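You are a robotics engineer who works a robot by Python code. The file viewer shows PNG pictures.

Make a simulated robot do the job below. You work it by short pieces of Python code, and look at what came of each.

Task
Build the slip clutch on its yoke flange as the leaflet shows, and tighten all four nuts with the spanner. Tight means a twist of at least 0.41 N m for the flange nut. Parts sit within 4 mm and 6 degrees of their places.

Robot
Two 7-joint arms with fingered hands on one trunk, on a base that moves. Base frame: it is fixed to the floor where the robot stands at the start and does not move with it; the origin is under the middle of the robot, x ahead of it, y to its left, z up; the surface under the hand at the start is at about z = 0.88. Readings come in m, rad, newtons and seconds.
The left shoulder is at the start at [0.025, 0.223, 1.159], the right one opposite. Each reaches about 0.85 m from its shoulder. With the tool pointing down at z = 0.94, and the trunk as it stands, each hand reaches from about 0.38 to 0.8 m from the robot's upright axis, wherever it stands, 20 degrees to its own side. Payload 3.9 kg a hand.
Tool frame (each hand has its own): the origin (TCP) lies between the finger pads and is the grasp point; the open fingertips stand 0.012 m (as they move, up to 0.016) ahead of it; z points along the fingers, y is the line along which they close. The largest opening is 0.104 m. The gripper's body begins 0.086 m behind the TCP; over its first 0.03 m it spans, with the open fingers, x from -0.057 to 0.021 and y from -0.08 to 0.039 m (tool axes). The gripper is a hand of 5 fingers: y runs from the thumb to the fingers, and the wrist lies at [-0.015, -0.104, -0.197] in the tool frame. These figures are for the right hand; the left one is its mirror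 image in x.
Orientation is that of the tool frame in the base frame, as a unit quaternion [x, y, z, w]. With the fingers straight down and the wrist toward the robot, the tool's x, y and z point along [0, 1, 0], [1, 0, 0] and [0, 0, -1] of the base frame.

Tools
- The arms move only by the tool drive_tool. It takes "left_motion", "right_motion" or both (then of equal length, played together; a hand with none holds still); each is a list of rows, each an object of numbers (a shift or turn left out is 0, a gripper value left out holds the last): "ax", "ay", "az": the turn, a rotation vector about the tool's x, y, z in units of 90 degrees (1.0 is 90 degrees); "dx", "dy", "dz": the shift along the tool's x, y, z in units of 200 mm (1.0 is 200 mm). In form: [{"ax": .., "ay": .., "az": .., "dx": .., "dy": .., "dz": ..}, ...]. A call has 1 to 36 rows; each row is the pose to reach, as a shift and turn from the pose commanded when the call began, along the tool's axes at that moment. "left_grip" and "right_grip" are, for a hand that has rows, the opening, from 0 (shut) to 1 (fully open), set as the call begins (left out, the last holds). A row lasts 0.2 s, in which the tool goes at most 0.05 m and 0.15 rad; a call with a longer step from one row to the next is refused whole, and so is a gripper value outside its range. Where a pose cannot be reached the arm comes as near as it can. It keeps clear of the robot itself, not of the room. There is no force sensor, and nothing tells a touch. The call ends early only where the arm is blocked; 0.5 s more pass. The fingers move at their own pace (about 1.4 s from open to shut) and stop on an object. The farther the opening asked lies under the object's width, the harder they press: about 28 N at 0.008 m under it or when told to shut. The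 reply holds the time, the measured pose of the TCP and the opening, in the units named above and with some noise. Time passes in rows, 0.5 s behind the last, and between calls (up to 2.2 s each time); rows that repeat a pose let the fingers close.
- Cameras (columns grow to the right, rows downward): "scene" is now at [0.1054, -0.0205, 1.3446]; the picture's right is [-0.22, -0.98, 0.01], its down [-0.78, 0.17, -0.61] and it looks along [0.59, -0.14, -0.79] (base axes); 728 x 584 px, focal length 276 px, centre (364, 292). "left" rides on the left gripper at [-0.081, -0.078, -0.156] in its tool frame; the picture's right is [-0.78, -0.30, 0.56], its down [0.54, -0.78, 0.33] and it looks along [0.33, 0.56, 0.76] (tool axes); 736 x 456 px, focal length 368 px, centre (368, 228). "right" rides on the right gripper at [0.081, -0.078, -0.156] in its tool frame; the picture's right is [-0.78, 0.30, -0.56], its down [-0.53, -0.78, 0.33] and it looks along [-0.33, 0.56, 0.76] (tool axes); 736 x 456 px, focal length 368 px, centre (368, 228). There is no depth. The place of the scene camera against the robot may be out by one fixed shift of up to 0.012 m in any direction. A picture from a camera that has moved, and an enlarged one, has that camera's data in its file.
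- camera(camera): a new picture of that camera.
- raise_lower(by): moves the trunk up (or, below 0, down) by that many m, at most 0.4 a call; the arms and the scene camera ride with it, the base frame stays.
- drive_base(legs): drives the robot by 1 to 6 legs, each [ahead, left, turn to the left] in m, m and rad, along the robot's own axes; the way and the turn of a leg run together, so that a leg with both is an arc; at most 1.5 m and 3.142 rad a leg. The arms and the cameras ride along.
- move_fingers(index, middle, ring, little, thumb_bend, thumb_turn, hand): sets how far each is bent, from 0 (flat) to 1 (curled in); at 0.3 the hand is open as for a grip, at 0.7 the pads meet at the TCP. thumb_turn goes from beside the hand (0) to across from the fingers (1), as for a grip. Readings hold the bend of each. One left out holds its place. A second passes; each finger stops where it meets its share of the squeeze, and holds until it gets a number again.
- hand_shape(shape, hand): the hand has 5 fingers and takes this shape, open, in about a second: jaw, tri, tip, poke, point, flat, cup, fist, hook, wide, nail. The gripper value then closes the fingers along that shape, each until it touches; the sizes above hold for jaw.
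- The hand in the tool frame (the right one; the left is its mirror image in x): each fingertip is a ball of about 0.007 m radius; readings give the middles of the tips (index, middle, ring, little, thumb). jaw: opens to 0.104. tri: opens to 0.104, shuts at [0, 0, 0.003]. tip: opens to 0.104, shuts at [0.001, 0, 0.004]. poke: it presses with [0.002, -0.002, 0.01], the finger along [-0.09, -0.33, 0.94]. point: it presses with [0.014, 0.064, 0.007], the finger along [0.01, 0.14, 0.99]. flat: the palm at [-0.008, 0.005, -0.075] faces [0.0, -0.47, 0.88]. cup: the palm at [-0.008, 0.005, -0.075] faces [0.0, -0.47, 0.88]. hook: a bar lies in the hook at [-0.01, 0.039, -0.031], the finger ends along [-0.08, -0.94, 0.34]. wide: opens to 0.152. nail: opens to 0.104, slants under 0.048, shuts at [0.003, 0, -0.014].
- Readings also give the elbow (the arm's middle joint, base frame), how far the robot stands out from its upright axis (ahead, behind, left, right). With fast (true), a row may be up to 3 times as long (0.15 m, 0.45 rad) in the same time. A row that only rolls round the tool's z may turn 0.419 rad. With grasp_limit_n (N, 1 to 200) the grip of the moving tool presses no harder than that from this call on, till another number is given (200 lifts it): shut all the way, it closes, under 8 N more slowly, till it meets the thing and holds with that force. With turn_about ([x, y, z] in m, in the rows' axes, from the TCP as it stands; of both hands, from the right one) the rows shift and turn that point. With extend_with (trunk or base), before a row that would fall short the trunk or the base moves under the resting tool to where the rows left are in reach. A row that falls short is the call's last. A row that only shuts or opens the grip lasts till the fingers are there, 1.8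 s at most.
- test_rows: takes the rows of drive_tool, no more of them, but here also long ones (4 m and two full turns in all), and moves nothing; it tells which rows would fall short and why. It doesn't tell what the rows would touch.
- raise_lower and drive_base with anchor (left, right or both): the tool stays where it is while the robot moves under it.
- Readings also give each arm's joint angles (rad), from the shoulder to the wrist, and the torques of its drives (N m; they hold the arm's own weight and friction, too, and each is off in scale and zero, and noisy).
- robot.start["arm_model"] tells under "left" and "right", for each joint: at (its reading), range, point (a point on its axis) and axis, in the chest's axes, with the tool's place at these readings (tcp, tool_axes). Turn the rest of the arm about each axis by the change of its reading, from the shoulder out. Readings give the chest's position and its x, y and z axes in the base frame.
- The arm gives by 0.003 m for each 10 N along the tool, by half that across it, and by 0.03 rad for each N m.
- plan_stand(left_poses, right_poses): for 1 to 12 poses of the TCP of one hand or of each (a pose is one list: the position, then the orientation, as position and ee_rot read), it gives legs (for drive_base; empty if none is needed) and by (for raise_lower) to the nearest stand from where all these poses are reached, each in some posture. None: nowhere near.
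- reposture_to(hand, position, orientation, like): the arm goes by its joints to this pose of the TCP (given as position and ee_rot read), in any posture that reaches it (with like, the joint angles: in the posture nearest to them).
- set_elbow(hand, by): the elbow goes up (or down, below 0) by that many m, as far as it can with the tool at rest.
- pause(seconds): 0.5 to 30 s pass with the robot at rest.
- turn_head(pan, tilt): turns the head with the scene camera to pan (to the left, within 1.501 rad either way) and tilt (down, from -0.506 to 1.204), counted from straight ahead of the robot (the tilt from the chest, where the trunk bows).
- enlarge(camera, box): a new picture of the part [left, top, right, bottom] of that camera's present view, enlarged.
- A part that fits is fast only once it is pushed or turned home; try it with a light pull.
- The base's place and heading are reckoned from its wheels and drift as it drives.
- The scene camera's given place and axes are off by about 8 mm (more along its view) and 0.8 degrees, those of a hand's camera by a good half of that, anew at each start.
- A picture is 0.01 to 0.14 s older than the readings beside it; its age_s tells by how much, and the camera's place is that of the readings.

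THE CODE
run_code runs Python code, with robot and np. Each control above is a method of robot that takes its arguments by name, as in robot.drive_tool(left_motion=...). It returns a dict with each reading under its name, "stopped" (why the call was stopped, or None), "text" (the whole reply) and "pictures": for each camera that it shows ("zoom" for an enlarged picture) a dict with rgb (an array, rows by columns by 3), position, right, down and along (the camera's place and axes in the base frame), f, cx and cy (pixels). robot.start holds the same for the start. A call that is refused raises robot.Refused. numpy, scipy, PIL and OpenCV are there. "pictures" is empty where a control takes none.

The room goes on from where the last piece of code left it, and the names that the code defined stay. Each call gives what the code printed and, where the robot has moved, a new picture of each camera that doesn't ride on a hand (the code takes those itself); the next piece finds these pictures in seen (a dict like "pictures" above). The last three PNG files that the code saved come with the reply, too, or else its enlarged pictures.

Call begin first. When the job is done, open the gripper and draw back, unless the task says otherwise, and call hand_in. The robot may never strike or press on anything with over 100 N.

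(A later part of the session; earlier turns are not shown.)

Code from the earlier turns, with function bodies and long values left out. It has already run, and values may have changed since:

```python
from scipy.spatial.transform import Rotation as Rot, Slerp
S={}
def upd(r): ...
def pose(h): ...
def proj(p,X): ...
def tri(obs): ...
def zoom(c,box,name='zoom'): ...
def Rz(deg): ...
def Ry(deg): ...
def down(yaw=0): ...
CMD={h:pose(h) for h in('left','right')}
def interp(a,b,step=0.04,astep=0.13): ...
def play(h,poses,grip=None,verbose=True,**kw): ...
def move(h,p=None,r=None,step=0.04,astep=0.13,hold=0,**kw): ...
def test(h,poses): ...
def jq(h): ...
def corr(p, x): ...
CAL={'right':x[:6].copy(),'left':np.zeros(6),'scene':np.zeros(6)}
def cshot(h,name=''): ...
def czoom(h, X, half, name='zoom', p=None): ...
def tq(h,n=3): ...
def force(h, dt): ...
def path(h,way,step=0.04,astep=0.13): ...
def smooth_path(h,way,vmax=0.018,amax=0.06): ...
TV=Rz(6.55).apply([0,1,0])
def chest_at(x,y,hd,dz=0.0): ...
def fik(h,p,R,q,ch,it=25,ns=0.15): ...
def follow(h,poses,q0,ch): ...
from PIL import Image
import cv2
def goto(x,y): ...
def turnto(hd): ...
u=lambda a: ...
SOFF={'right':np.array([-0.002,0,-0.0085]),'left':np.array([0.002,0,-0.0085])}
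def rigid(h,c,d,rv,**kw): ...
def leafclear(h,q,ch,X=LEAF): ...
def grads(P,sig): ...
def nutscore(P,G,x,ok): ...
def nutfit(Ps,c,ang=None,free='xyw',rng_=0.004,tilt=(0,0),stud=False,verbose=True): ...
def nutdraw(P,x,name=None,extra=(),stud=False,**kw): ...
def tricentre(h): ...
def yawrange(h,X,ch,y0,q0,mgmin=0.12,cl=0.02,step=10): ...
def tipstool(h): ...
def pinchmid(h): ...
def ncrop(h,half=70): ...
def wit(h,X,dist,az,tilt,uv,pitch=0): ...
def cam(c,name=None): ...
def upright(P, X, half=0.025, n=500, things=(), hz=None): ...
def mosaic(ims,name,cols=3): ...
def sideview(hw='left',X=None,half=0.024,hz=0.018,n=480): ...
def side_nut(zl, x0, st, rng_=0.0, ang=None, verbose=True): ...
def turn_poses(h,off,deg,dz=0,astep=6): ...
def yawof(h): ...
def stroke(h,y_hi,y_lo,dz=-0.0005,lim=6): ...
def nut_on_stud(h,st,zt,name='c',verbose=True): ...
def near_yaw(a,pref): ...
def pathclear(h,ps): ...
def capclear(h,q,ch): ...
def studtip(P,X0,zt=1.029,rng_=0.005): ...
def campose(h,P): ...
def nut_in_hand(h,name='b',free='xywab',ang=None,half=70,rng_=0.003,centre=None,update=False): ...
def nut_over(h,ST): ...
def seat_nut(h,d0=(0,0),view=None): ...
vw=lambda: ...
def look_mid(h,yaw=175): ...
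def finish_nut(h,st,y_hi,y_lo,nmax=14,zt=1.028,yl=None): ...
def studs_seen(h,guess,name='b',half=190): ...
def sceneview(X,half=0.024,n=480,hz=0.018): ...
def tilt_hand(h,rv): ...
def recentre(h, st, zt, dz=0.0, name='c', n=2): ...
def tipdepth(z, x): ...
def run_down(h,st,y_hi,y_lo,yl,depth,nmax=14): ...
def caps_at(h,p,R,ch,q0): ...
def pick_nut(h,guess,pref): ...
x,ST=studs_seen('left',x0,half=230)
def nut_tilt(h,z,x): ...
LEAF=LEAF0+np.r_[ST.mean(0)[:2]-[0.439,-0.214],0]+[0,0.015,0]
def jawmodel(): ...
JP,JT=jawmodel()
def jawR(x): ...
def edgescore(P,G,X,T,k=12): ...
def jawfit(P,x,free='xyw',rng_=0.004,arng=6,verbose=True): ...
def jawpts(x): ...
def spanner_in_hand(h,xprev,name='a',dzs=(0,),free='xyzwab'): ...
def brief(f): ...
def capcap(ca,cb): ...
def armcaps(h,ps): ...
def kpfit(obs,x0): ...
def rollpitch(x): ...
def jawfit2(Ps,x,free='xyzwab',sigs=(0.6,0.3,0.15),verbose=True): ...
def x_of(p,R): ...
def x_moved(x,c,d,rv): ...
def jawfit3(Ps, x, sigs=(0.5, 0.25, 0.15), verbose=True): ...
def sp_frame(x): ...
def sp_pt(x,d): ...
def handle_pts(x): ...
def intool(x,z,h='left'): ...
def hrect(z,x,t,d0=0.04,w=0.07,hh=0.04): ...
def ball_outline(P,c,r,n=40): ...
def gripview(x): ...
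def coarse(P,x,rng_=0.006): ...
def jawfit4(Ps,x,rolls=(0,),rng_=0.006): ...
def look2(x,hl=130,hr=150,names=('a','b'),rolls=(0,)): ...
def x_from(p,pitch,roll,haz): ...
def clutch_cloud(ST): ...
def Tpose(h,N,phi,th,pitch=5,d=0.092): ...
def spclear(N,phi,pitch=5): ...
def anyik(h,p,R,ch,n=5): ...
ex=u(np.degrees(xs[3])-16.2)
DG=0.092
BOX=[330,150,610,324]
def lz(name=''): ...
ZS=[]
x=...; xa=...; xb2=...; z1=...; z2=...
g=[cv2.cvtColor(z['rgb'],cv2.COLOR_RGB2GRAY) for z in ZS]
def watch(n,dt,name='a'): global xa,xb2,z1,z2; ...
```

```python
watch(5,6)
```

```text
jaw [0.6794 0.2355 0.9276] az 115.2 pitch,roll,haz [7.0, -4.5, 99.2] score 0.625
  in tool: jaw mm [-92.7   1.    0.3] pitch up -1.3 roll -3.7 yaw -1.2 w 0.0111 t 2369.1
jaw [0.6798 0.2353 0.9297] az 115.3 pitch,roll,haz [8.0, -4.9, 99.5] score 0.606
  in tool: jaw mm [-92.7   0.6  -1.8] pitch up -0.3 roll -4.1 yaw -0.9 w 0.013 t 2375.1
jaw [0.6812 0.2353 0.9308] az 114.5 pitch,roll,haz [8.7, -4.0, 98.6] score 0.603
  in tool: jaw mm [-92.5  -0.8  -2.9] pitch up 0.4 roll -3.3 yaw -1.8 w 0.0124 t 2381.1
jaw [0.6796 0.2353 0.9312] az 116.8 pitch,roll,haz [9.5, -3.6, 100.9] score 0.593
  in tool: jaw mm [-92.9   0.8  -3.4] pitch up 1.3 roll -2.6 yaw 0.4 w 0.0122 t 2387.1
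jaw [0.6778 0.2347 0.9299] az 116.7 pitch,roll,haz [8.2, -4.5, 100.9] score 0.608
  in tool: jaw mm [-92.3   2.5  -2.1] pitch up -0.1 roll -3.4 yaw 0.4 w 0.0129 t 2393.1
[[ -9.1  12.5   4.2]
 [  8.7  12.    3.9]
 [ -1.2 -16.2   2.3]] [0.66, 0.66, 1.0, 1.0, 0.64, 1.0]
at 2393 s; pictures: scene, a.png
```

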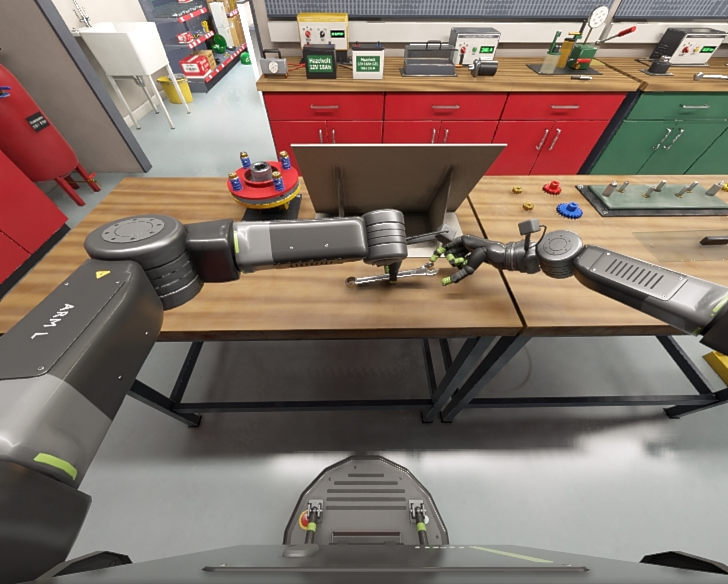

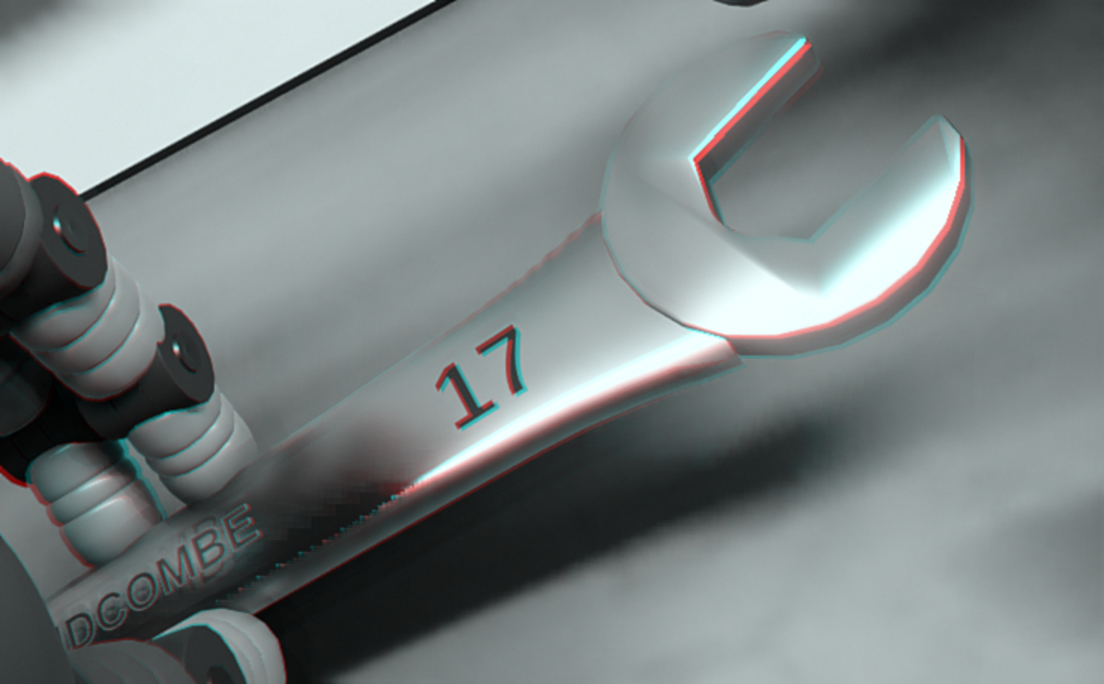

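```python
move('right',CMD['right'][0]+0.025*ex+[0,0,0.005],step=0.015,verbose=False)
xm=(xa+xb2)/2; a_,b_,n_=sp_frame(xm); G2=sp_pt(xm,DG); axp=np.cross(a_,[0,0,1.0]); axp/=np.linalg.norm(axp)
rv=(Rot.from_rotvec(-np.radians(8)*axp)*Rot.from_rotvec(np.radians(4)*a_)).as_rotvec(); d=np.array([0,0,0.895-G2[2]])
rigid('left',G2,d,rv,step=0.005,astep=0.03)
xa,xb2,z1,z2=look2(x_moved(xm,G2,d,rv),names=('','')); intool(xa,z1)
play('left',[CMD['left']]*3,grip=0.0,grasp_limit_n=16)
xa,xb2,z1,z2=look2((xa+xb2)/2,names=('','')); intool(xa,z1)
watch(5,3)
```

```text
left at [0.6987 0.147  0.8959] err mm [0.7 0.7 0.9] deg [ 0.1 -0.  -0. ] w 0.0112 t 2395.8
jaw [0.6811 0.2366 0.8964] az 114.9 pitch,roll,haz [-0.0, 1.4, 98.7] score 0.616
  in tool: jaw mm [-92.3   0.    0.1] pitch up -0.2 roll -1.4 yaw -1.8 w 0.0112 t 2395.8
left at [0.6991 0.147  0.8964] err mm [1.1 0.7 1.4] deg [ 0.1 -0.  -0. ] w 0.0094 t 2396.6
jaw [0.6804 0.2371 0.8942] az 115.2 pitch,roll,haz [-1.5, -0.9, 99.0] score 0.619
  in tool: jaw mm [-92.7   0.4   2.8] pitch up -1.9 roll -3.7 yaw -1.7 w 0.0094 t 2396.6
jaw [0.68   0.2375 0.8965] az 115.6 pitch,roll,haz [-0.2, -0.7, 99.4] score 0.627
  in tool: jaw mm [-93.2   0.8   0.4] pitch up -0.5 roll -3.6 yaw -1.2 w 0.0088 t 2399.6
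[[-10.6  11.3   5.1]
 [  7.7  12.3   5.1]
 [ -1.  -15.    2.6]] [0.65, 0.66, 1.0, 1.0, 0.64, 1.0]
at 2400 s; pictures: scene, a.png
```

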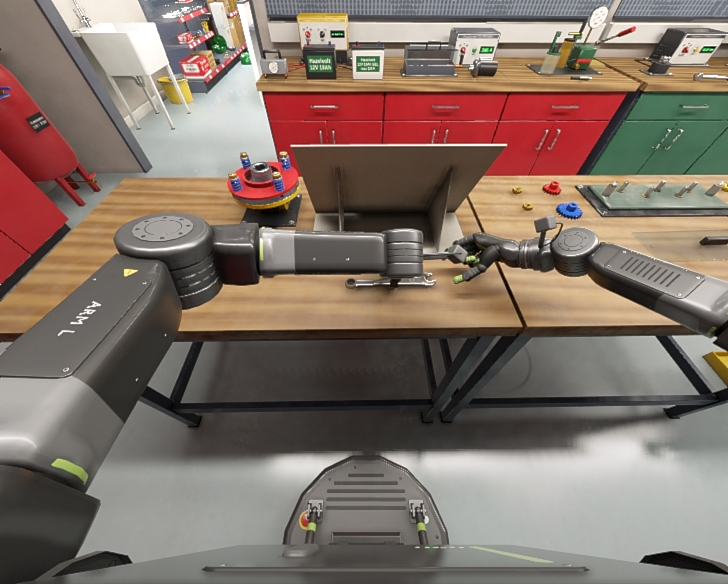

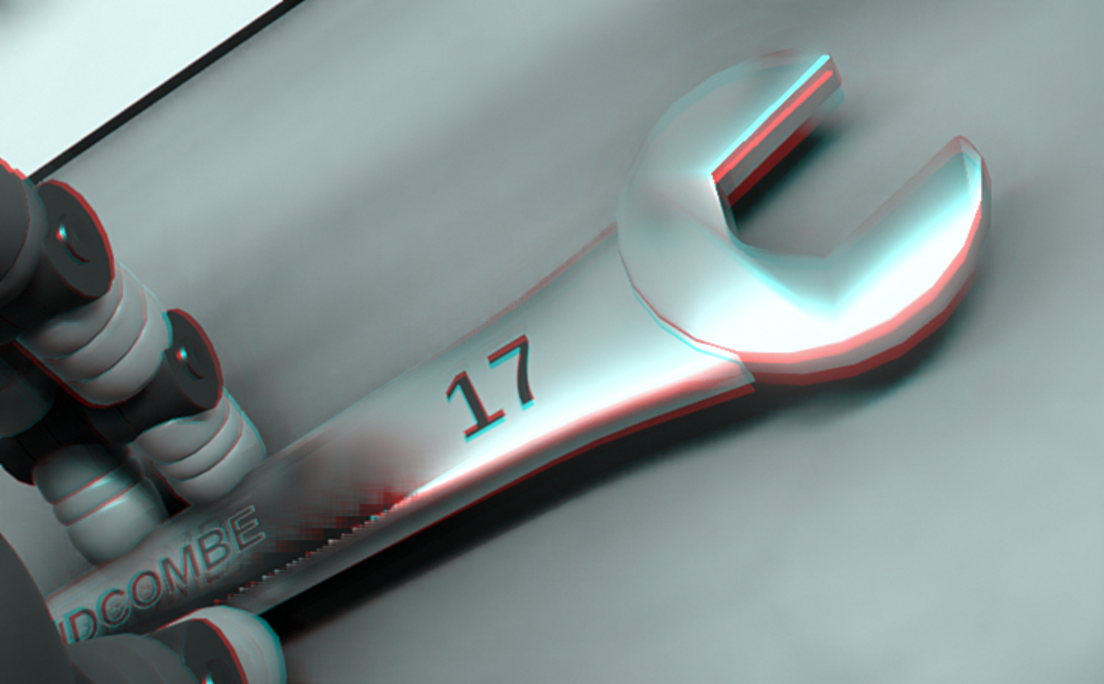

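```python
def tipgap(h='left'):
    t=tipstool(h); return (t[0,1]+t[1,1])/2-t[4,1]
def watch(n,dt,name='a'):
    global xa,xb2,z1,z2
    Z=[lz()]
    for k in range(n):
        upd(robot.pause(seconds=dt))
        xa,xb2,z1,z2=look2((xa+xb2)/2,names=('','')); intool(xa,z1); Z.append(lz())
        if tipgap()<0.023: break
    g=[cv2.cvtColor(z['rgb'],cv2.COLOR_RGB2GRAY) for z in Z]
    Image.fromarray(np.dstack([g[0],g[-1],g[-1]])).resize((1104,684),Image.BICUBIC).save(name+'.png'); print((tipstool('left')[[0,1,4]]*1000).round(1), S['left_bend'])
watch(8,3)
```

```text
jaw [0.6779 0.2373 0.8965] az 117.2 pitch,roll,haz [-0.2, -0.6, 101.0] score 0.642
  in tool: jaw mm [-93.3   2.8   0.5] pitch up -0.7 roll -3.4 yaw 0.3 w 0.0088 t 2402.6
jaw [0.6769 0.237  0.8959] az 117.9 pitch,roll,haz [-0.6, -0.4, 101.7] score 0.638
  in tool: jaw mm [-93.2   3.9   1.2] pitch up -1.1 roll -3.2 yaw 1.0 w 0.0088 t 2405.6
jaw [0.6796 0.2373 0.897 ] az 115.8 pitch,roll,haz [0.1, -0.9, 99.6] score 0.628
  in tool: jaw mm [-92.9   1.1  -0.2] pitch up -0.3 roll -3.8 yaw -1.0 w 0.0087 t 2408.6
jaw [0.6786 0.2373 0.8959] az 116.8 pitch,roll,haz [-0.6, -0.6, 100.6] score 0.628
  in tool: jaw mm [-93.1   2.1   1. ] pitch up -1.1 roll -3.4 yaw -0.1 w 0.0096 t 2411.6
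jaw [0.6787 0.2374 0.8963] az 116.9 pitch,roll,haz [-0.6, -0.9, 100.6] score 0.618
  in tool: jaw mm [-93.1   1.9   0.6] pitch up -1.0 roll -3.7 yaw -0.0 w 0.0096 t 2414.6
jaw [0.6787 0.2372 0.8948] az 116.7 pitch,roll,haz [-1.3, -0.3, 100.5] score 0.633
  in tool: jaw mm [-93.2   1.9   2.4] pitch up -1.7 roll -3.1 yaw -0.2 w 0.0091 t 2417.6
jaw [0.6788 0.2375 0.8944] az 116.7 pitch,roll,haz [-1.6, -0.5, 100.5] score 0.619
  in tool: jaw mm [-93.3   1.8   2.5] pitch up -2.0 roll -3.3 yaw -0.2 w 0.0091 t 2420.6
jaw [0.6789 0.2376 0.8945] az 116.8 pitch,roll,haz [-1.5, -0.5, 100.6] score 0.631
  in tool: jaw mm [-93.3   1.8   2.4] pitch up -1.9 roll -3.3 yaw -0.1 w 0.0091 t 2423.6
[[ -9.8  11.4   4.7]
 [  8.5  11.1   3.9]
 [ -1.4 -16.4   3.6]] [0.65, 0.66, 1.0, 1.0, 0.64, 1.0]
at 2424 s; pictures: scene, a.png
```

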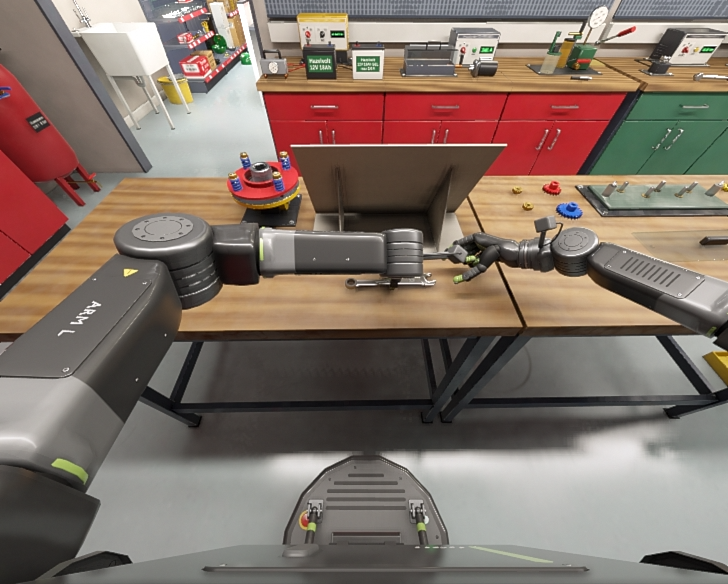

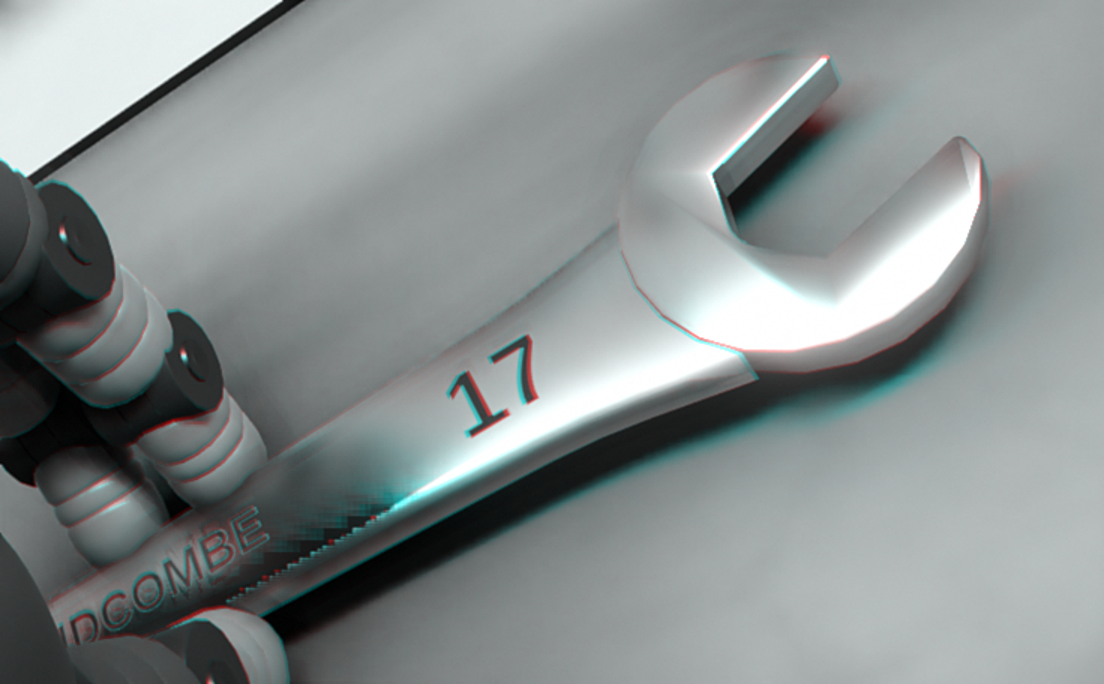

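```python
def SPpose(N,jaz,pitch=2,back=0.0,up=0.0):
    # left TCP pose with the jaw on nut N (jaw axis az jaz); the spanner as it lies in the hand now
    x=x_from(np.r_[N[:2],1.0268+up]-back*u(jaz),-pitch,0,jaz-16.2); Rt=jawR(x)*RIN.inv(); return x[:3]-Rt.apply(PIN),Rt
pc,Rc=campose('left',z1); PIN=Rc.inv().apply(xa[:3]-pc); RIN=Rc.inv()*jawR(xa); print(PIN)
JAZ={'A':[165.4],'B':[126.7,66.7],'C':[130.8,70.8],'D':[161.3,101.3]}
def evalstand(bx,by,hd,dz=0.035):
    ch=chest_at(bx,by,hd,dz); out=''
    p0=np.array([bx,by,0])+Rz(hd).apply([0.53,0.06,0.896]); R0_=down(hd+4)
    for i,nm in enumerate('ABCD'):
        for j in JAZ[nm]:
            a=SPpose(ST[i],j,back=0.03,up=0.05); ps=interp((p0,R0_),(p0+[0,0,0.2],R0_),0.05,0.15)+interp((p0+[0,0,0.2],R0_),a,0.05,0.15); n0=len(ps)
            q=jq('left'); ok=True
            for p,R in ps:
                q,e,_=fik('left',p,R,q,ch,it=12)
            mg,Qs=follow('left',[a,SPpose(ST[i],j,back=0.03)]+[SPpose(ST[i],j-k) for k in (0,10,20,30)],q,ch)
            lc=min(leafclear('left',qq,ch,LEAF) for qq in Qs) if Qs else 0
            out+=f' {nm}{j:.0f}:{mg:.2f}({len(Qs)}) lf{lc*1000:.0f} |'
    print((bx,by,hd),out)
for st_ in [(1.183,-0.152,143),(1.183,-0.152,165),(1.183,-0.152,186),(1.2,-0.3,143),(1.2,-0.3,165),(1.2,-0.3,186),(1.17,-0.05,165),(1.17,-0.05,186)]: evalstand(*st_)
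```

```text
[-0.0933  0.0018  0.0024]
(1.183, -0.152, 143)  A165:0.02(6) lf12 | B127:0.47(6) lf121 | B67:-1.00(0) lf0 | C131:0.48(6) lf186 | C71:-1.00(3) lf271 | D161:-1.00(0) lf0 | D101:0.70(6) lf185 |
(1.183, -0.152, 165)  A165:0.21(6) lf12 | B127:0.40(6) lf121 | B67:-1.00(0) lf0 | C131:0.60(6) lf186 | C71:-1.00(0) lf0 | D161:0.19(6) lf105 | D101:0.79(6) lf185 |
(1.183, -0.152, 186)  A165:0.21(6) lf12 | B127:-1.00(0) lf0 | B67:-1.00(0) lf0 | C131:-1.00(2) lf198 | C71:-1.00(0) lf0 | D161:0.32(6) lf105 | D101:-1.00(5) lf185 |
(1.2, -0.3, 143)  A165:0.11(6) lf12 | B127:0.46(6) lf121 | B67:-1.00(0) lf0 | C131:0.40(6) lf186 | C71:-1.00(3) lf271 | D161:0.06(6) lf105 | D101:0.62(6) lf185 |
(1.2, -0.3, 165)  A165:0.13(6) lf12 | B127:-1.00(2) lf123 | B67:-1.00(0) lf0 | C131:0.39(6) lf186 | C71:-1.00(0) lf0 | D161:0.22(6) lf105 | D101:0.73(6) lf185 |
(1.2, -0.3, 186)  A165:-1.00(0) lf0 | B127:-1.00(0) lf0 | B67:-1.00(0) lf0 | C131:-1.00(0) lf0 | C71:-1.00(0) lf0 | D161:0.10(6) lf105 | D101:-1.00(4) lf185 |
(1.17, -0.05, 165)  A165:0.18(6) lf12 | B127:0.62(6) lf121 | B67:-1.00(0) lf0 | C131:0.67(6) lf186 | C71:-1.00(0) lf0 | D161:0.14(6) lf105 | D101:0.84(6) lf185 |
(1.17, -0.05, 186)  A165:0.29(6) lf12 | B127:-1.00(2) lf123 | B67:-1.00(0) lf0 | C131:-1.00(3) lf186 | C71:-1.00(0) lf0 | D161:0.34(6) lf105 | D101:-1.00(5) lf185 |
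at 2424 s; pictures: none, as the robot has not moved
```

```python
NV=np.array([TV[1],-TV[0]]); NV*=np.sign(NV[0]); print('TV',TV,'edge dist',[(s,round(float((np.array(s)-np.array([0.818,0.185]))@NV),3)) for s in [(1.17,-0.05),(1.183,-0.152),(1.18,-0.09),(1.227,0.156)]])
ch=chest_at(1.18,-0.09,165,0.035)
evalstand(1.18,-0.09,165); evalstand(1.18,-0.09,170)
p0=np.array([1.18,-0.09,0])+Rz(165).apply([0.53,0.06,1.1]); q=jq('left')
for p,R in interp((p0-[0,0,0.2],down(169)),(p0,down(169)),0.05,0.15)+interp((p0,down(169)),SPpose(ST[0],165.4,back=0.03,up=0.05),0.05,0.15): q,e,_=fik('left',p,R,q,ch,it=12)
for kw in [dict(back=0.03,up=0.05),dict(back=0.03),dict(back=0.02),dict(),dict(pitch=6),dict(pitch=-2)]:
    q2,e,_=fik('left',*SPpose(ST[0],165.4,**kw),q,ch); print(kw,(capclear('left',q2,ch)*1000).round(0))
print(LEAF[LEAF[:,2]>1.14][[0,-1]])
```

```text
TV [-0.1141  0.9935  0.    ] edge dist [((1.17, -0.05), 0.323), ((1.183, -0.152), 0.324), ((1.18, -0.09), 0.328), ((1.227, 0.156), 0.403)]
(1.18, -0.09, 165)  A165:0.19(6) lf12 | B127:0.50(6) lf121 | B67:-1.00(0) lf0 | C131:0.64(6) lf186 | C71:-1.00(0) lf0 | D161:0.16(6) lf105 | D101:0.82(6) lf185 |
(1.18, -0.09, 170)  A165:0.23(6) lf12 | B127:-1.00(5) lf121 | B67:-1.00(0) lf0 | C131:0.45(6) lf186 | C71:-1.00(0) lf0 | D161:0.22(6) lf105 | D101:0.83(6) lf185 |
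{'back': 0.03, 'up': 0.05} [337.  92.  92.  74.  54. 113. 144. 146.  79.]
{'back': 0.03} [321.  56.  56.  54.  12. 111. 144. 152.  83.]
{'back': 0.02} [314.  49.  48.  46.  14. 109. 139. 147.  78.]
{} [301.  36.  36.  34.  18. 105. 131. 139.  70.]
{'pitch': 6} [292.  34.  33.  30.  22. 102. 126. 138.  66.]
{'pitch': -2} [309.  39.  39.  39.  15. 107. 136. 139.  74.]
[[ 0.6052 -0.0788  1.155 ]
 [ 0.554   0.3662  1.155 ]]
at 2424 s; pictures: none, as the robot has not moved
```

```python
pr=CMD['right'][0]
ps=path('right',[(pr+0.03*ex+[0.03,0,0.06],CMD['right'][1]),(np.array([0.78,0.39,1.12]),down(190)*Ry(20)),(np.array([0.796,0.41,1.22]),down(186))],0.03,0.12)
print(test('right',ps).split('\n')[0],pathclear('right',ps).min())
play('right',ps,grip=0.2)
```

```text
every row is in reach 0.128
right at [0.7929 0.4113 1.2204] err mm [-3.1  1.3  0.4] deg [ 0.1  0.1 -0.2] w 0.0214 t 2426.8
at 2427 s; pictures: scene
```

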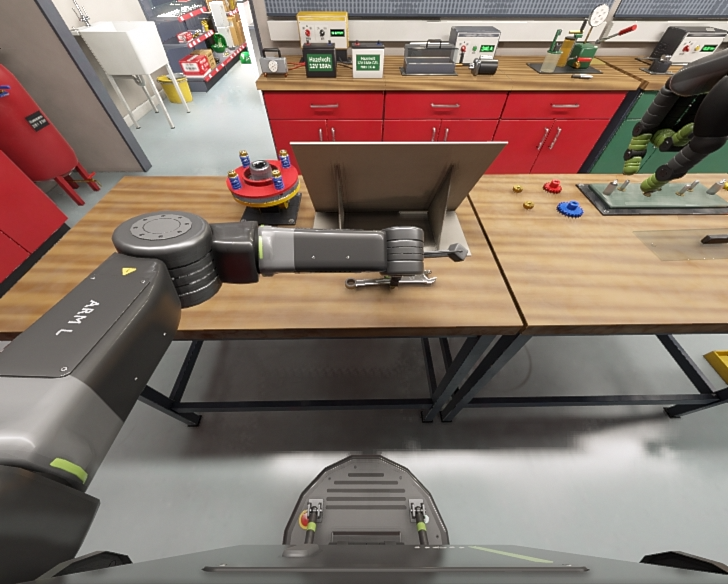

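```python
R_=CMD['left'][1]
ps=smooth_path('left',[(CMD['left'][0]+[0.01,0,0.03],R_),(np.array([0.745,0.03,0.93]),R_),(np.array([0.762,-0.11,0.93]),R_)],0.016,0.06)
print(len(ps),test('left',ps[:36]).split('\n')[0],pathclear('left',ps).min())
play('left',ps); print(tipgap())
r=goto(1.18,-0.09); print(pose('left')[0],tipgap())
Z=lz('a')
```

```text
21 every row is in reach 0.151
left at [ 0.7621 -0.1102  0.9307] err mm [ 0.1 -0.2  0.7] deg [ 0.1 -0.1 -0.1] w 0.0097 t 2431.4
0.02680000000000006
drive None [1.1775, -0.0964, -3.02] 2433.7
[ 0.7169 -0.3587  0.9296] 0.02604999999999993
at 2434 s; pictures: scene, a.png
```

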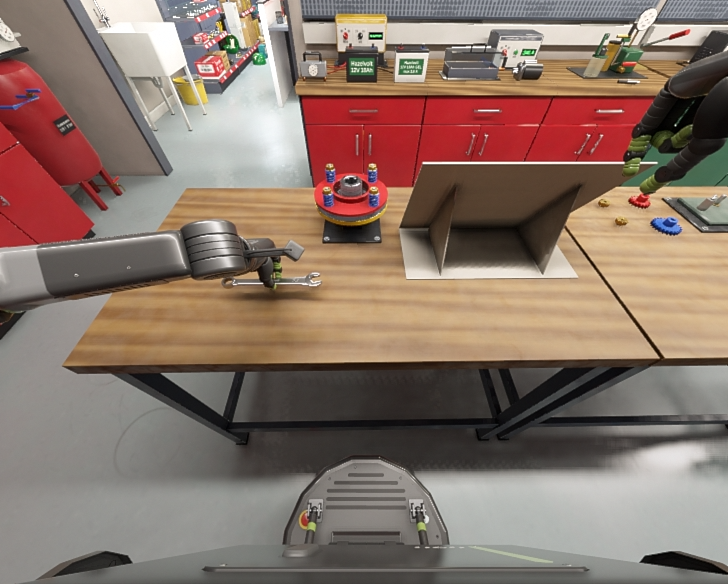

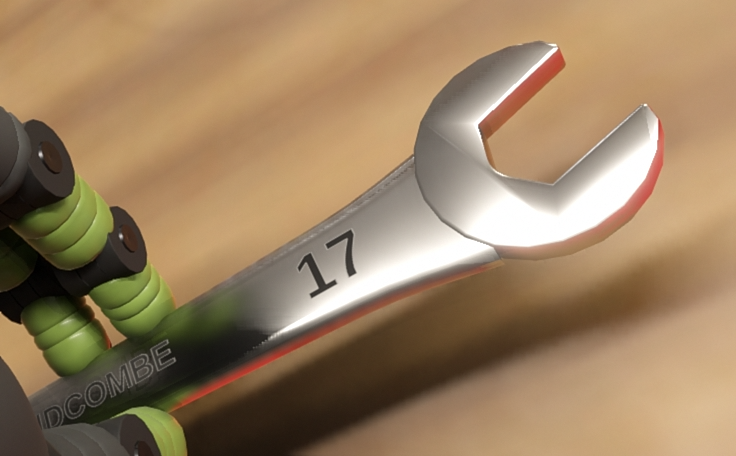

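```python
r=turnto(165); print(pose('left')[0],yawof('left'),tipgap())
upd(robot.turn_head(pan=0.45,tilt=0.62))
R_=CMD['left'][1]
pD,RD=SPpose(ST[3],101.3,back=0.03,up=0.05)
way=[(np.array([0.68,-0.26,0.99]),R_),(np.array([0.66,-0.36,1.075]),RD),(np.array([0.56,-0.39,1.08]),RD)]
ps=smooth_path('left',way,0.016); print(len(ps),test('left',ps[:36]).split('\n')[0],pathclear('left',ps).min())
play('left',ps); print(tipgap())
P=cshot('left','a')
```

```text
drive None [1.1786, -0.0939, 2.87] 2435.1
[ 0.6519 -0.1644  0.9298] 168.56170217656233 0.025950000000000036
24 every row is in reach 0.107
left at [ 0.5606 -0.3896  1.0798] err mm [ 0.6  0.4 -0.2] deg [-0.4 -0.1 -0. ] w 0.0091 t 2442.4
0.02670000000000002
at 2442 s; pictures: scene, a.png
```

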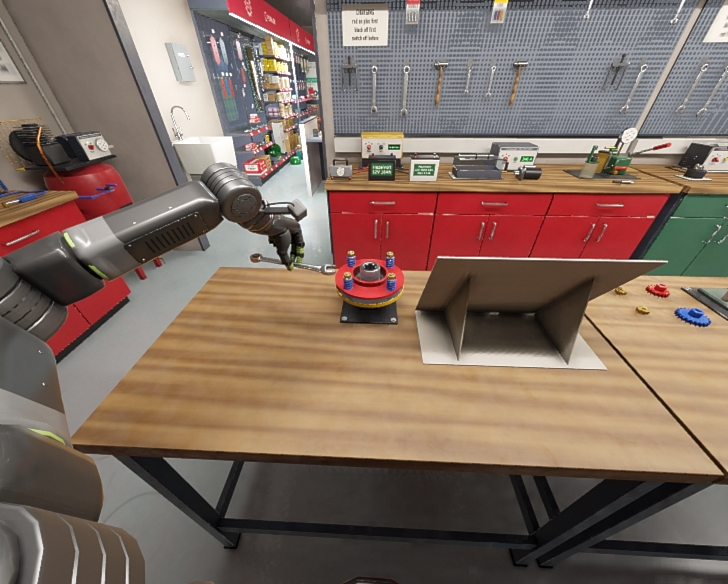

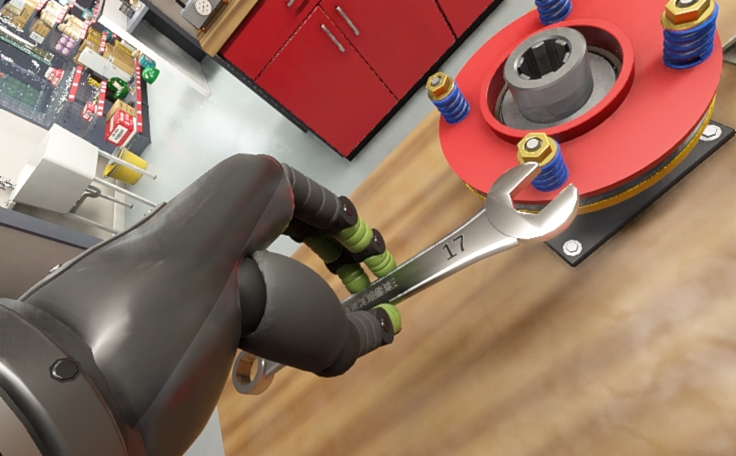

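```python
xD,zD=nut_on_stud('left',ST[3],1.0276,'a')
print('D',xD, np.degrees(xD[3])%60)
Pz=czoom('scene',np.r_[ST[:,:2].mean(0),1.01],61,'b') if 'scene' in CAL else None
print(CAL.keys())
```

```text
nut top [ 0.5094 -0.2736  1.0276] corner az 41.9 tilt [0. 0.] score 0.686
D [ 0.5094 -0.2736  1.0276  0.7317  0.      0.    ] 41.924015984360445
dict_keys(['right', 'left', 'scene'])
at 2442 s; pictures: a.png, b.png
```

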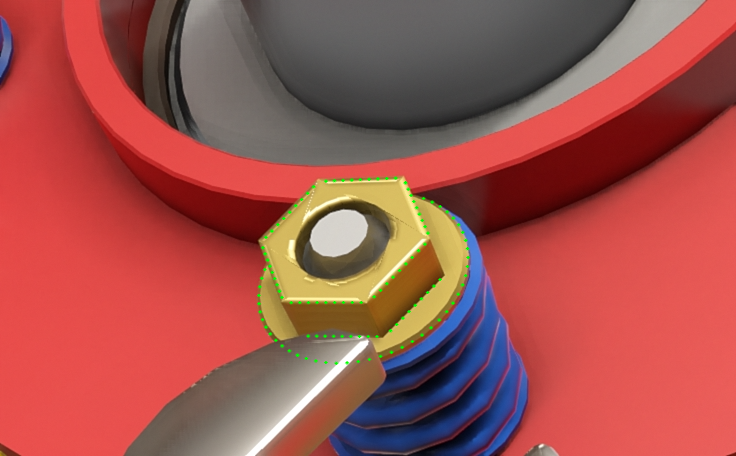

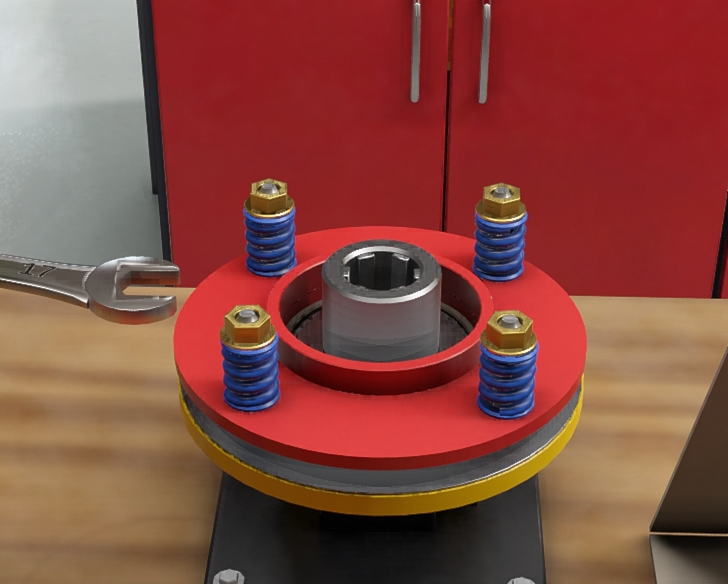

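```python
def xjaw_now():
    p,R=pose('left'); return x_of(p+R.apply(PIN),R*RIN)
def shifted(P,d):
    Q=dict(P); Q['position']=np.array(P['position'])+d; return Q
def relpose(xn,names=('a','b'),upd_in=True,rng_=0.005,nrng=0.003,quiet=False):
    """nut and jaw from the left and the scene camera, both tied to the nut"""
    global PIN,RIN,z1,z2
    xj=xjaw_now(); c=(xj[:3]+xn[:3])/2
    z1=czoom('left',c,95,''); z2=czoom('scene',c+SOFF,61,'')
    n1=nutfit([z1],xn[:3],np.degrees(xn[3]),'xyw',rng_=nrng,stud=True,verbose=False)
    z2=shifted(z2,-SOFF); n2=nutfit([z2],n1[:3],np.degrees(n1[3]),'xy',rng_=0.005,stud=True,verbose=False); z2=shifted(z2,n1[:3]-n2[:3]); SOFF[:]+=n2[:3]-n1[:3]
    cs=[coarse(P,xj,rng_) for P in (z1,z2)]; X,e=tri([(P,*proj(P,c_[1])) for P,c_ in zip((z1,z2),cs)])
    x=jawfit2([z1,z2],np.r_[X,xj[3:]],'xyzw',sigs=(0.4,0.2),verbose=False); x=jawfit2([z1,z2],x,'xyzwab',sigs=(0.2,),verbose=False)
    s=[edgescore(P,grads(P,1.2),jawpts(x),jawR(x).apply(JT)) for P in (z1,z2)]
    ja=np.degrees(x[3]); d=Rz(-ja).apply(x[:3]-n1[:3]); mis=(ja-np.degrees(n1[3])+30)%60-30; pr=rollpitch(x)
    if not quiet: print(f'nut {n1[:2].round(4)} corner {np.degrees(n1[3])%60:.1f} | jaw az {ja:.1f} mis {mis:.1f} along {d[0]*1000:.1f} side {d[1]*1000:.1f} gap over flange {(x[2]-0.0065-1.0196)*1000:.1f} pitch {pr[0]} roll {pr[1]} scores {np.round(s,2)}'); intool(x,z1)
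    if upd_in and min(s)>0.4: pc,Rc=campose('left',z1); PIN=Rc.inv().apply(x[:3]-pc); RIN=Rc.inv()*jawR(x)
    if names[0]:
        nutdraw(z1,n1,names[0],extra=[jawpts(x)],stud=True)
        uu=proj(z2,c); nutdraw(z2,n1,names[1],extra=[jawpts(x)],stud=True,box=[uu[0]-130,uu[1]-80,uu[0]+130,uu[1]+80])
    return n1,x
def servo(xn,x,back,gap,pitch=1.0,gain=1.0,dj=0.0,side=0.0,step=0.006,rot=True):
    ja=np.degrees(x[3]); ja-=(ja-np.degrees(xn[3])+30)%60-30; ja+=dj
    xt=x_from(np.r_[xn[:2],1.0196+0.0065+gap]-back*u(ja)+side*u(ja+90),-pitch,0,ja-16.2)
    rv=(jawR(xt)*jawR(x).inv()).as_rotvec()*(gain if rot else 0); d=(xt[:3]-x[:3])*gain
    return rigid('left',x[:3],d,rv,step=step,astep=0.04,verbose=False)
n2=nutfit([Pz],xD[:3],np.degrees(xD[3]),'xy',rng_=0.012,stud=True); SOFF=n2[:3]-xD[:3]; print(SOFF)
p1,R1=SPpose(xD,101.9,back=0.028,up=0.02,pitch=1); p2,R2=SPpose(xD,101.9,back=0.024,up=0.0015,pitch=1)
play('left',smooth_path('left',[(p1,R1),(p2,R2)],0.012))
xD,xj=relpose(xD)
```

```text
nut top [ 0.5021 -0.2642  1.0276] corner az 41.9 tilt [0. 0.] score 0.653
[-0.0073  0.0094  0.    ]
left at [ 0.5099 -0.3896  1.0283] err mm [ 0.7  0.7 -0.9] deg [-0.3 -0.1 -0.2] w 0.009 t 2444.5
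nut [ 0.5096 -0.2747] corner 40.5 | jaw az 99.7 mis -0.7 along -25.2 side -4.8 gap over flange 2.2 pitch -1.2 roll 1.0 scores [0.52 0.67]
  in tool: jaw mm [-92.5  -1.2   2.1] pitch up -1.8 roll -2.3 yaw -2.0 w 0.009 t 2444.5
at 2444 s; pictures: scene, a.png, b.png
```

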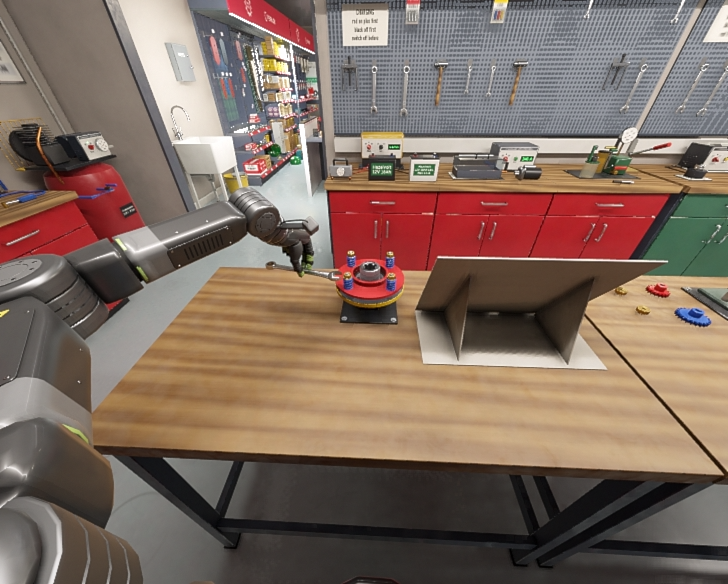

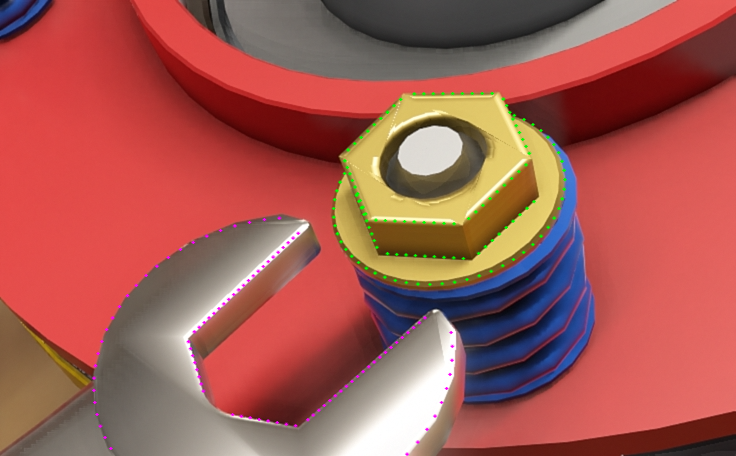

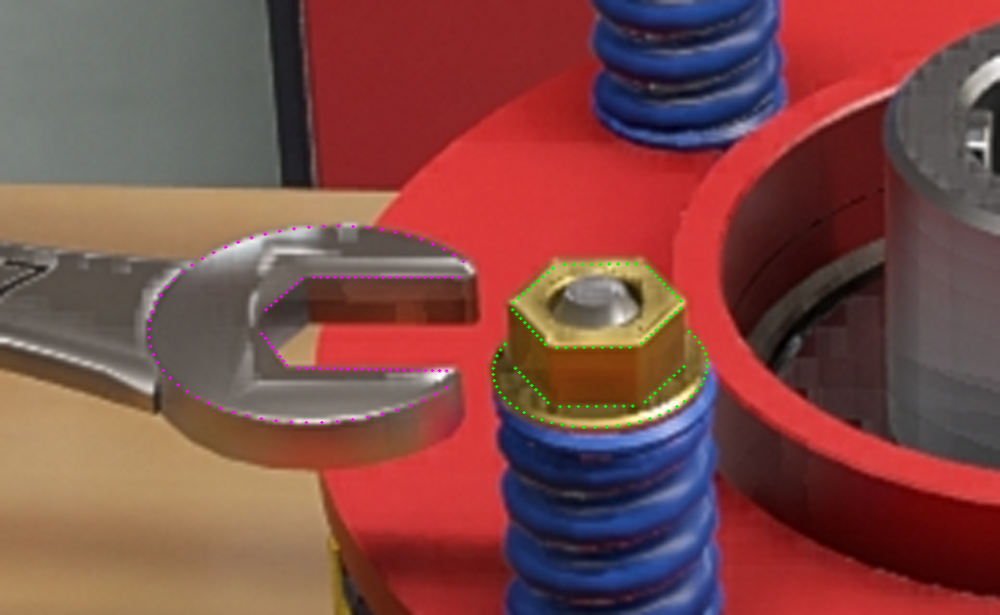

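```python
servo(xD,xj,0.0185,0.0018)
xD,xj=relpose(xD,names=('',''))
servo(xD,xj,0.0175,0.0018,rot=False)
T0=tq('left',1)
xD,xj=relpose(xD)
```

```text
nut [ 0.5088 -0.2742] corner 41.2 | jaw az 100.5 mis -0.8 along -18.8 side 0.5 gap over flange 1.9 pitch -0.9 roll 0.4 scores [0.57 0.68]
  in tool: jaw mm [-92.5  -1.    2.5] pitch up -1.7 roll -1.9 yaw -2.3 w 0.009 t 2445.3
nut [ 0.51   -0.2763] corner 41.0 | jaw az 99.4 mis -1.6 along -17.0 side -0.5 gap over flange 1.0 pitch -1.6 roll 0.6 scores [0.55 0.68]
  in tool: jaw mm [-92.6  -0.8   2.9] pitch up -2.4 roll -1.6 yaw -3.3 w 0.01 t 2445.8
at 2446 s; pictures: scene, a.png, b.png
```

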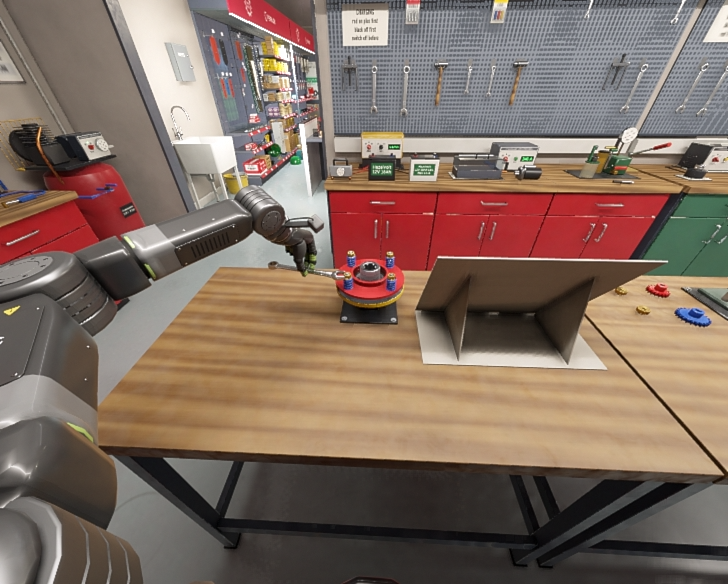

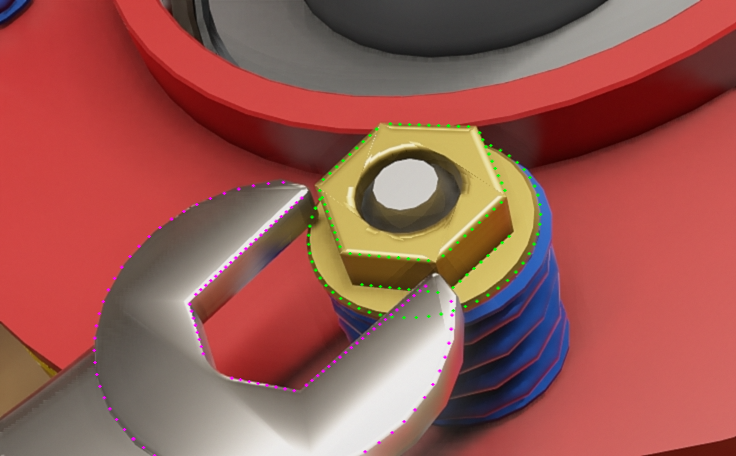

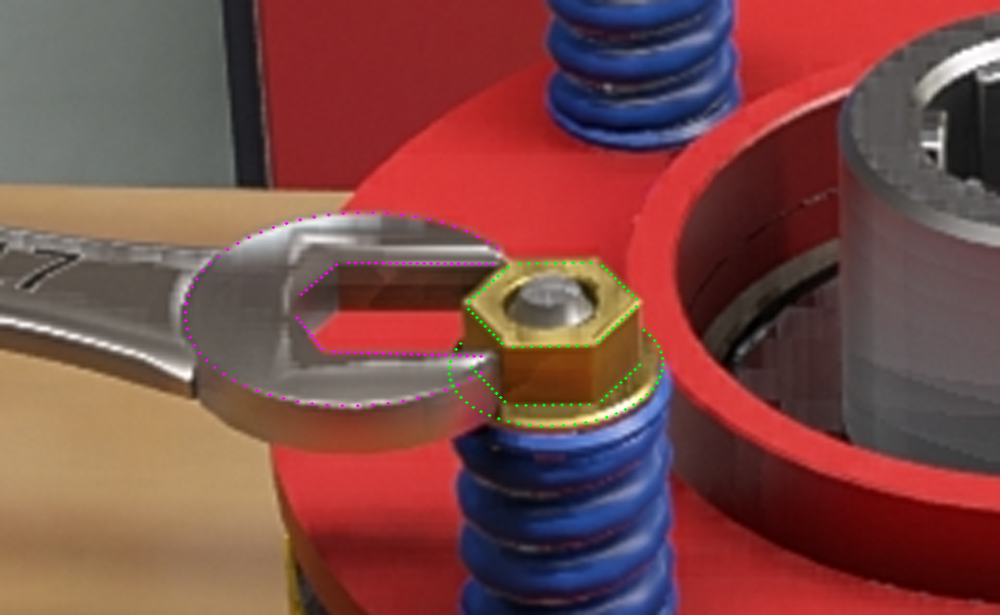

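```python
servo(xD,xj,0.012,0.0015,rot=False,gain=1.0,side=-0.0002,step=0.003)
xD,xj=relpose(xD,names=('','')); f=force('left',tq('left',1)-T0); print(f.round(1))
d=Rz(-np.degrees(xj[3])).apply(xj[:3]-xD[:3])
if d[0]>-0.0138 and np.linalg.norm(f)<4:
    servo(xD,xj,0.0,0.0010,rot=False,side=d[1],step=0.004)
    xD,xj=relpose(xD); print(force('left',tq('left',1)-T0).round(1))
```

```text
nut [ 0.5083 -0.2744] corner 42.3 | jaw az 100.4 mis -1.8 along -11.8 side -0.2 gap over flange 1.3 pitch -1.7 roll 0.7 scores [0.64 0.67]
  in tool: jaw mm [-92.8  -0.9   2.9] pitch up -2.6 roll -1.7 yaw -2.2 w 0.01 t 2446.7
[-0.5  0.8 -0.1]
nut [ 0.5084 -0.2756] corner 41.3 | jaw az 100.3 mis -1.0 along -0.1 side -0.4 gap over flange 0.6 pitch -2.4 roll 1.3 scores [0.67 0.68]
  in tool: jaw mm [-92.8  -0.9   3. ] pitch up -3.2 roll -1.1 yaw -2.5 w 0.01 t 2447.7
[-0.4  0.5 -0.7]
at 2448 s; pictures: scene, a.png, b.png
```

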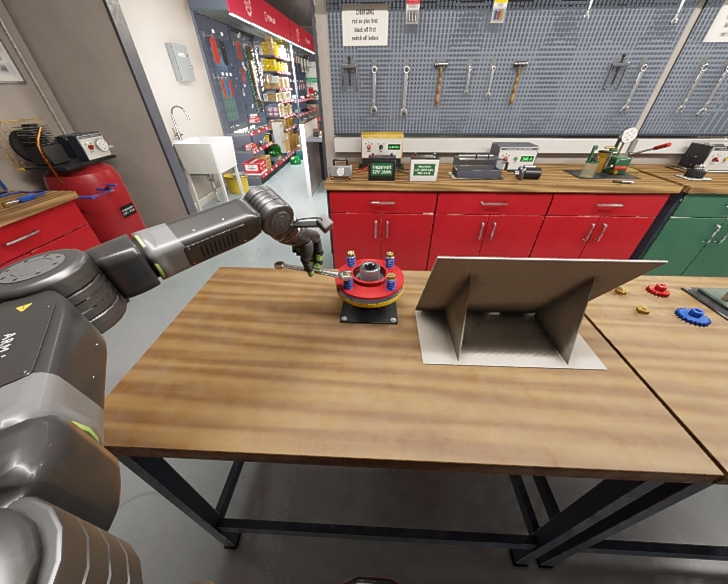

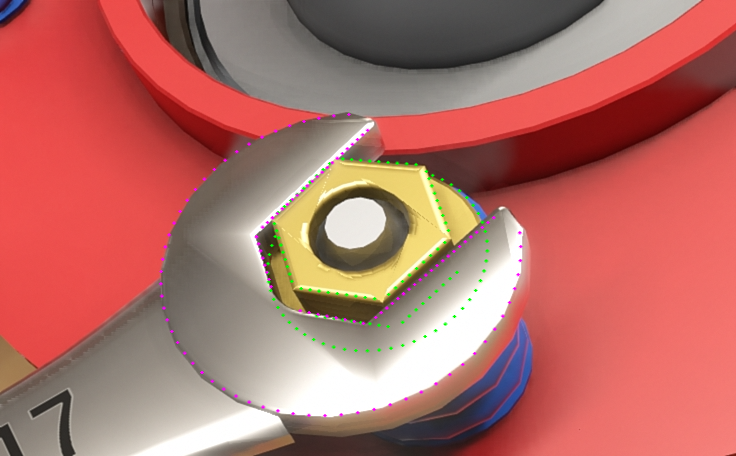

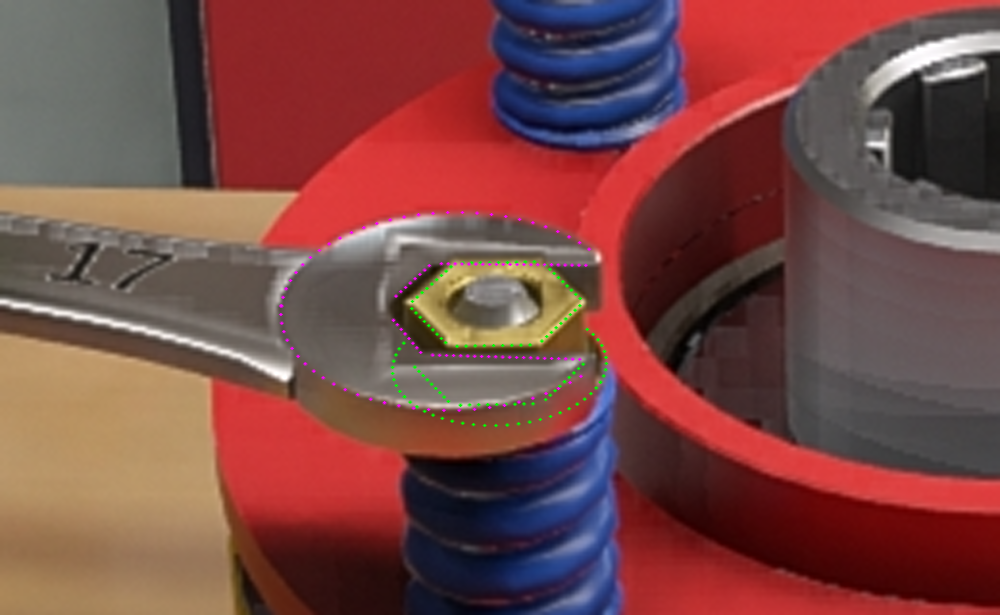

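```python
def nut_torque(xn,dt,h='left'):
    f=force(h,dt); r=pose(h)[0]-xn[:3]
    return f,float(np.cross(r,f)[2])
def turnstep(xn,deg,dz=0.0,astep=0.035):
    rigid('left',xn[:3],np.array([0,0,dz]),np.array([0,0,np.radians(deg)]),step=0.004,astep=astep,verbose=False)
servo(xD,xj,-0.001,0.0006,rot=False,side=-0.0003,step=0.004)
T0=tq('left',2); tot=0
for k in range(4):
    turnstep(xD,-4); tot+=4
    f,M=nut_torque(xD,tq('left',1)-T0); print(f'--- hand turned {tot}  force {f.round(1)}  torque {M:.2f}  tips {(tipstool("left")[[0,1,4]][:,1:]*1000).round(1).tolist()}')
    xD,xj=relpose(xD)
    if M>0.55: break
```

```text
--- hand turned 4  force [ 4.  -1.8  0.9]  torque 0.37  tips [[10.4, 4.3], [10.5, 4.6], [-15.9, 3.2]]
nut [ 0.509 -0.275] corner 39.2 | jaw az 97.1 mis -2.1 along 0.9 side -0.4 gap over flange 0.6 pitch -1.7 roll 1.4 scores [0.65 0.68]
  in tool: jaw mm [-92.7  -0.1   4.5] pitch up -2.9 roll -0.9 yaw -1.8 w 0.0101 t 2449.5
--- hand turned 8  force [ 2.8 -1.8 -0.2]  torque 0.28  tips [[10.4, 4.3], [10.5, 4.6], [-15.9, 3.2]]
nut [ 0.5062 -0.2741] corner 38.2 | jaw az 91.3 mis -6.9 along 1.3 side -4.0 gap over flange 2.8 pitch -0.5 roll 1.1 scores [0.41 0.65]
  in tool: jaw mm [-94.6   0.1   0.6] pitch up -1.5 roll -1.1 yaw -3.6 w 0.0102 t 2450.4
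--- hand turned 12  force [ 1.9 -1.6 -1.4]  torque 0.20  tips [[10.4, 4.3], [10.5, 4.6], [-15.9, 3.2]]
nut [ 0.5067 -0.2733] corner 39.9 | jaw az 85.9 mis -14.0 along 1.5 side -3.8 gap over flange 2.9 pitch 0.3 roll 1.6 scores [0.39 0.64]
  in tool: jaw mm [-94.8  -0.6   0. ] pitch up -0.6 roll -0.5 yaw -5.0 w 0.01 t 2451.2
--- hand turned 16  force [ 3.1 -2.8 -0.8]  torque 0.35  tips [[10.4, 4.3], [10.5, 4.6], [-15.9, 3.2]]
nut [ 0.5071 -0.2732] corner 30.5 | jaw az 82.2 mis -8.3 along 1.6 side -3.8 gap over flange 2.7 pitch -0.7 roll 1.4 scores [0.4  0.63]
  in tool: jaw mm [-94.8  -0.1   1.2] pitch up -1.6 roll -0.8 yaw -4.5 w 0.01 t 2451.9
at 2452 s; pictures: scene, a.png, b.png
```

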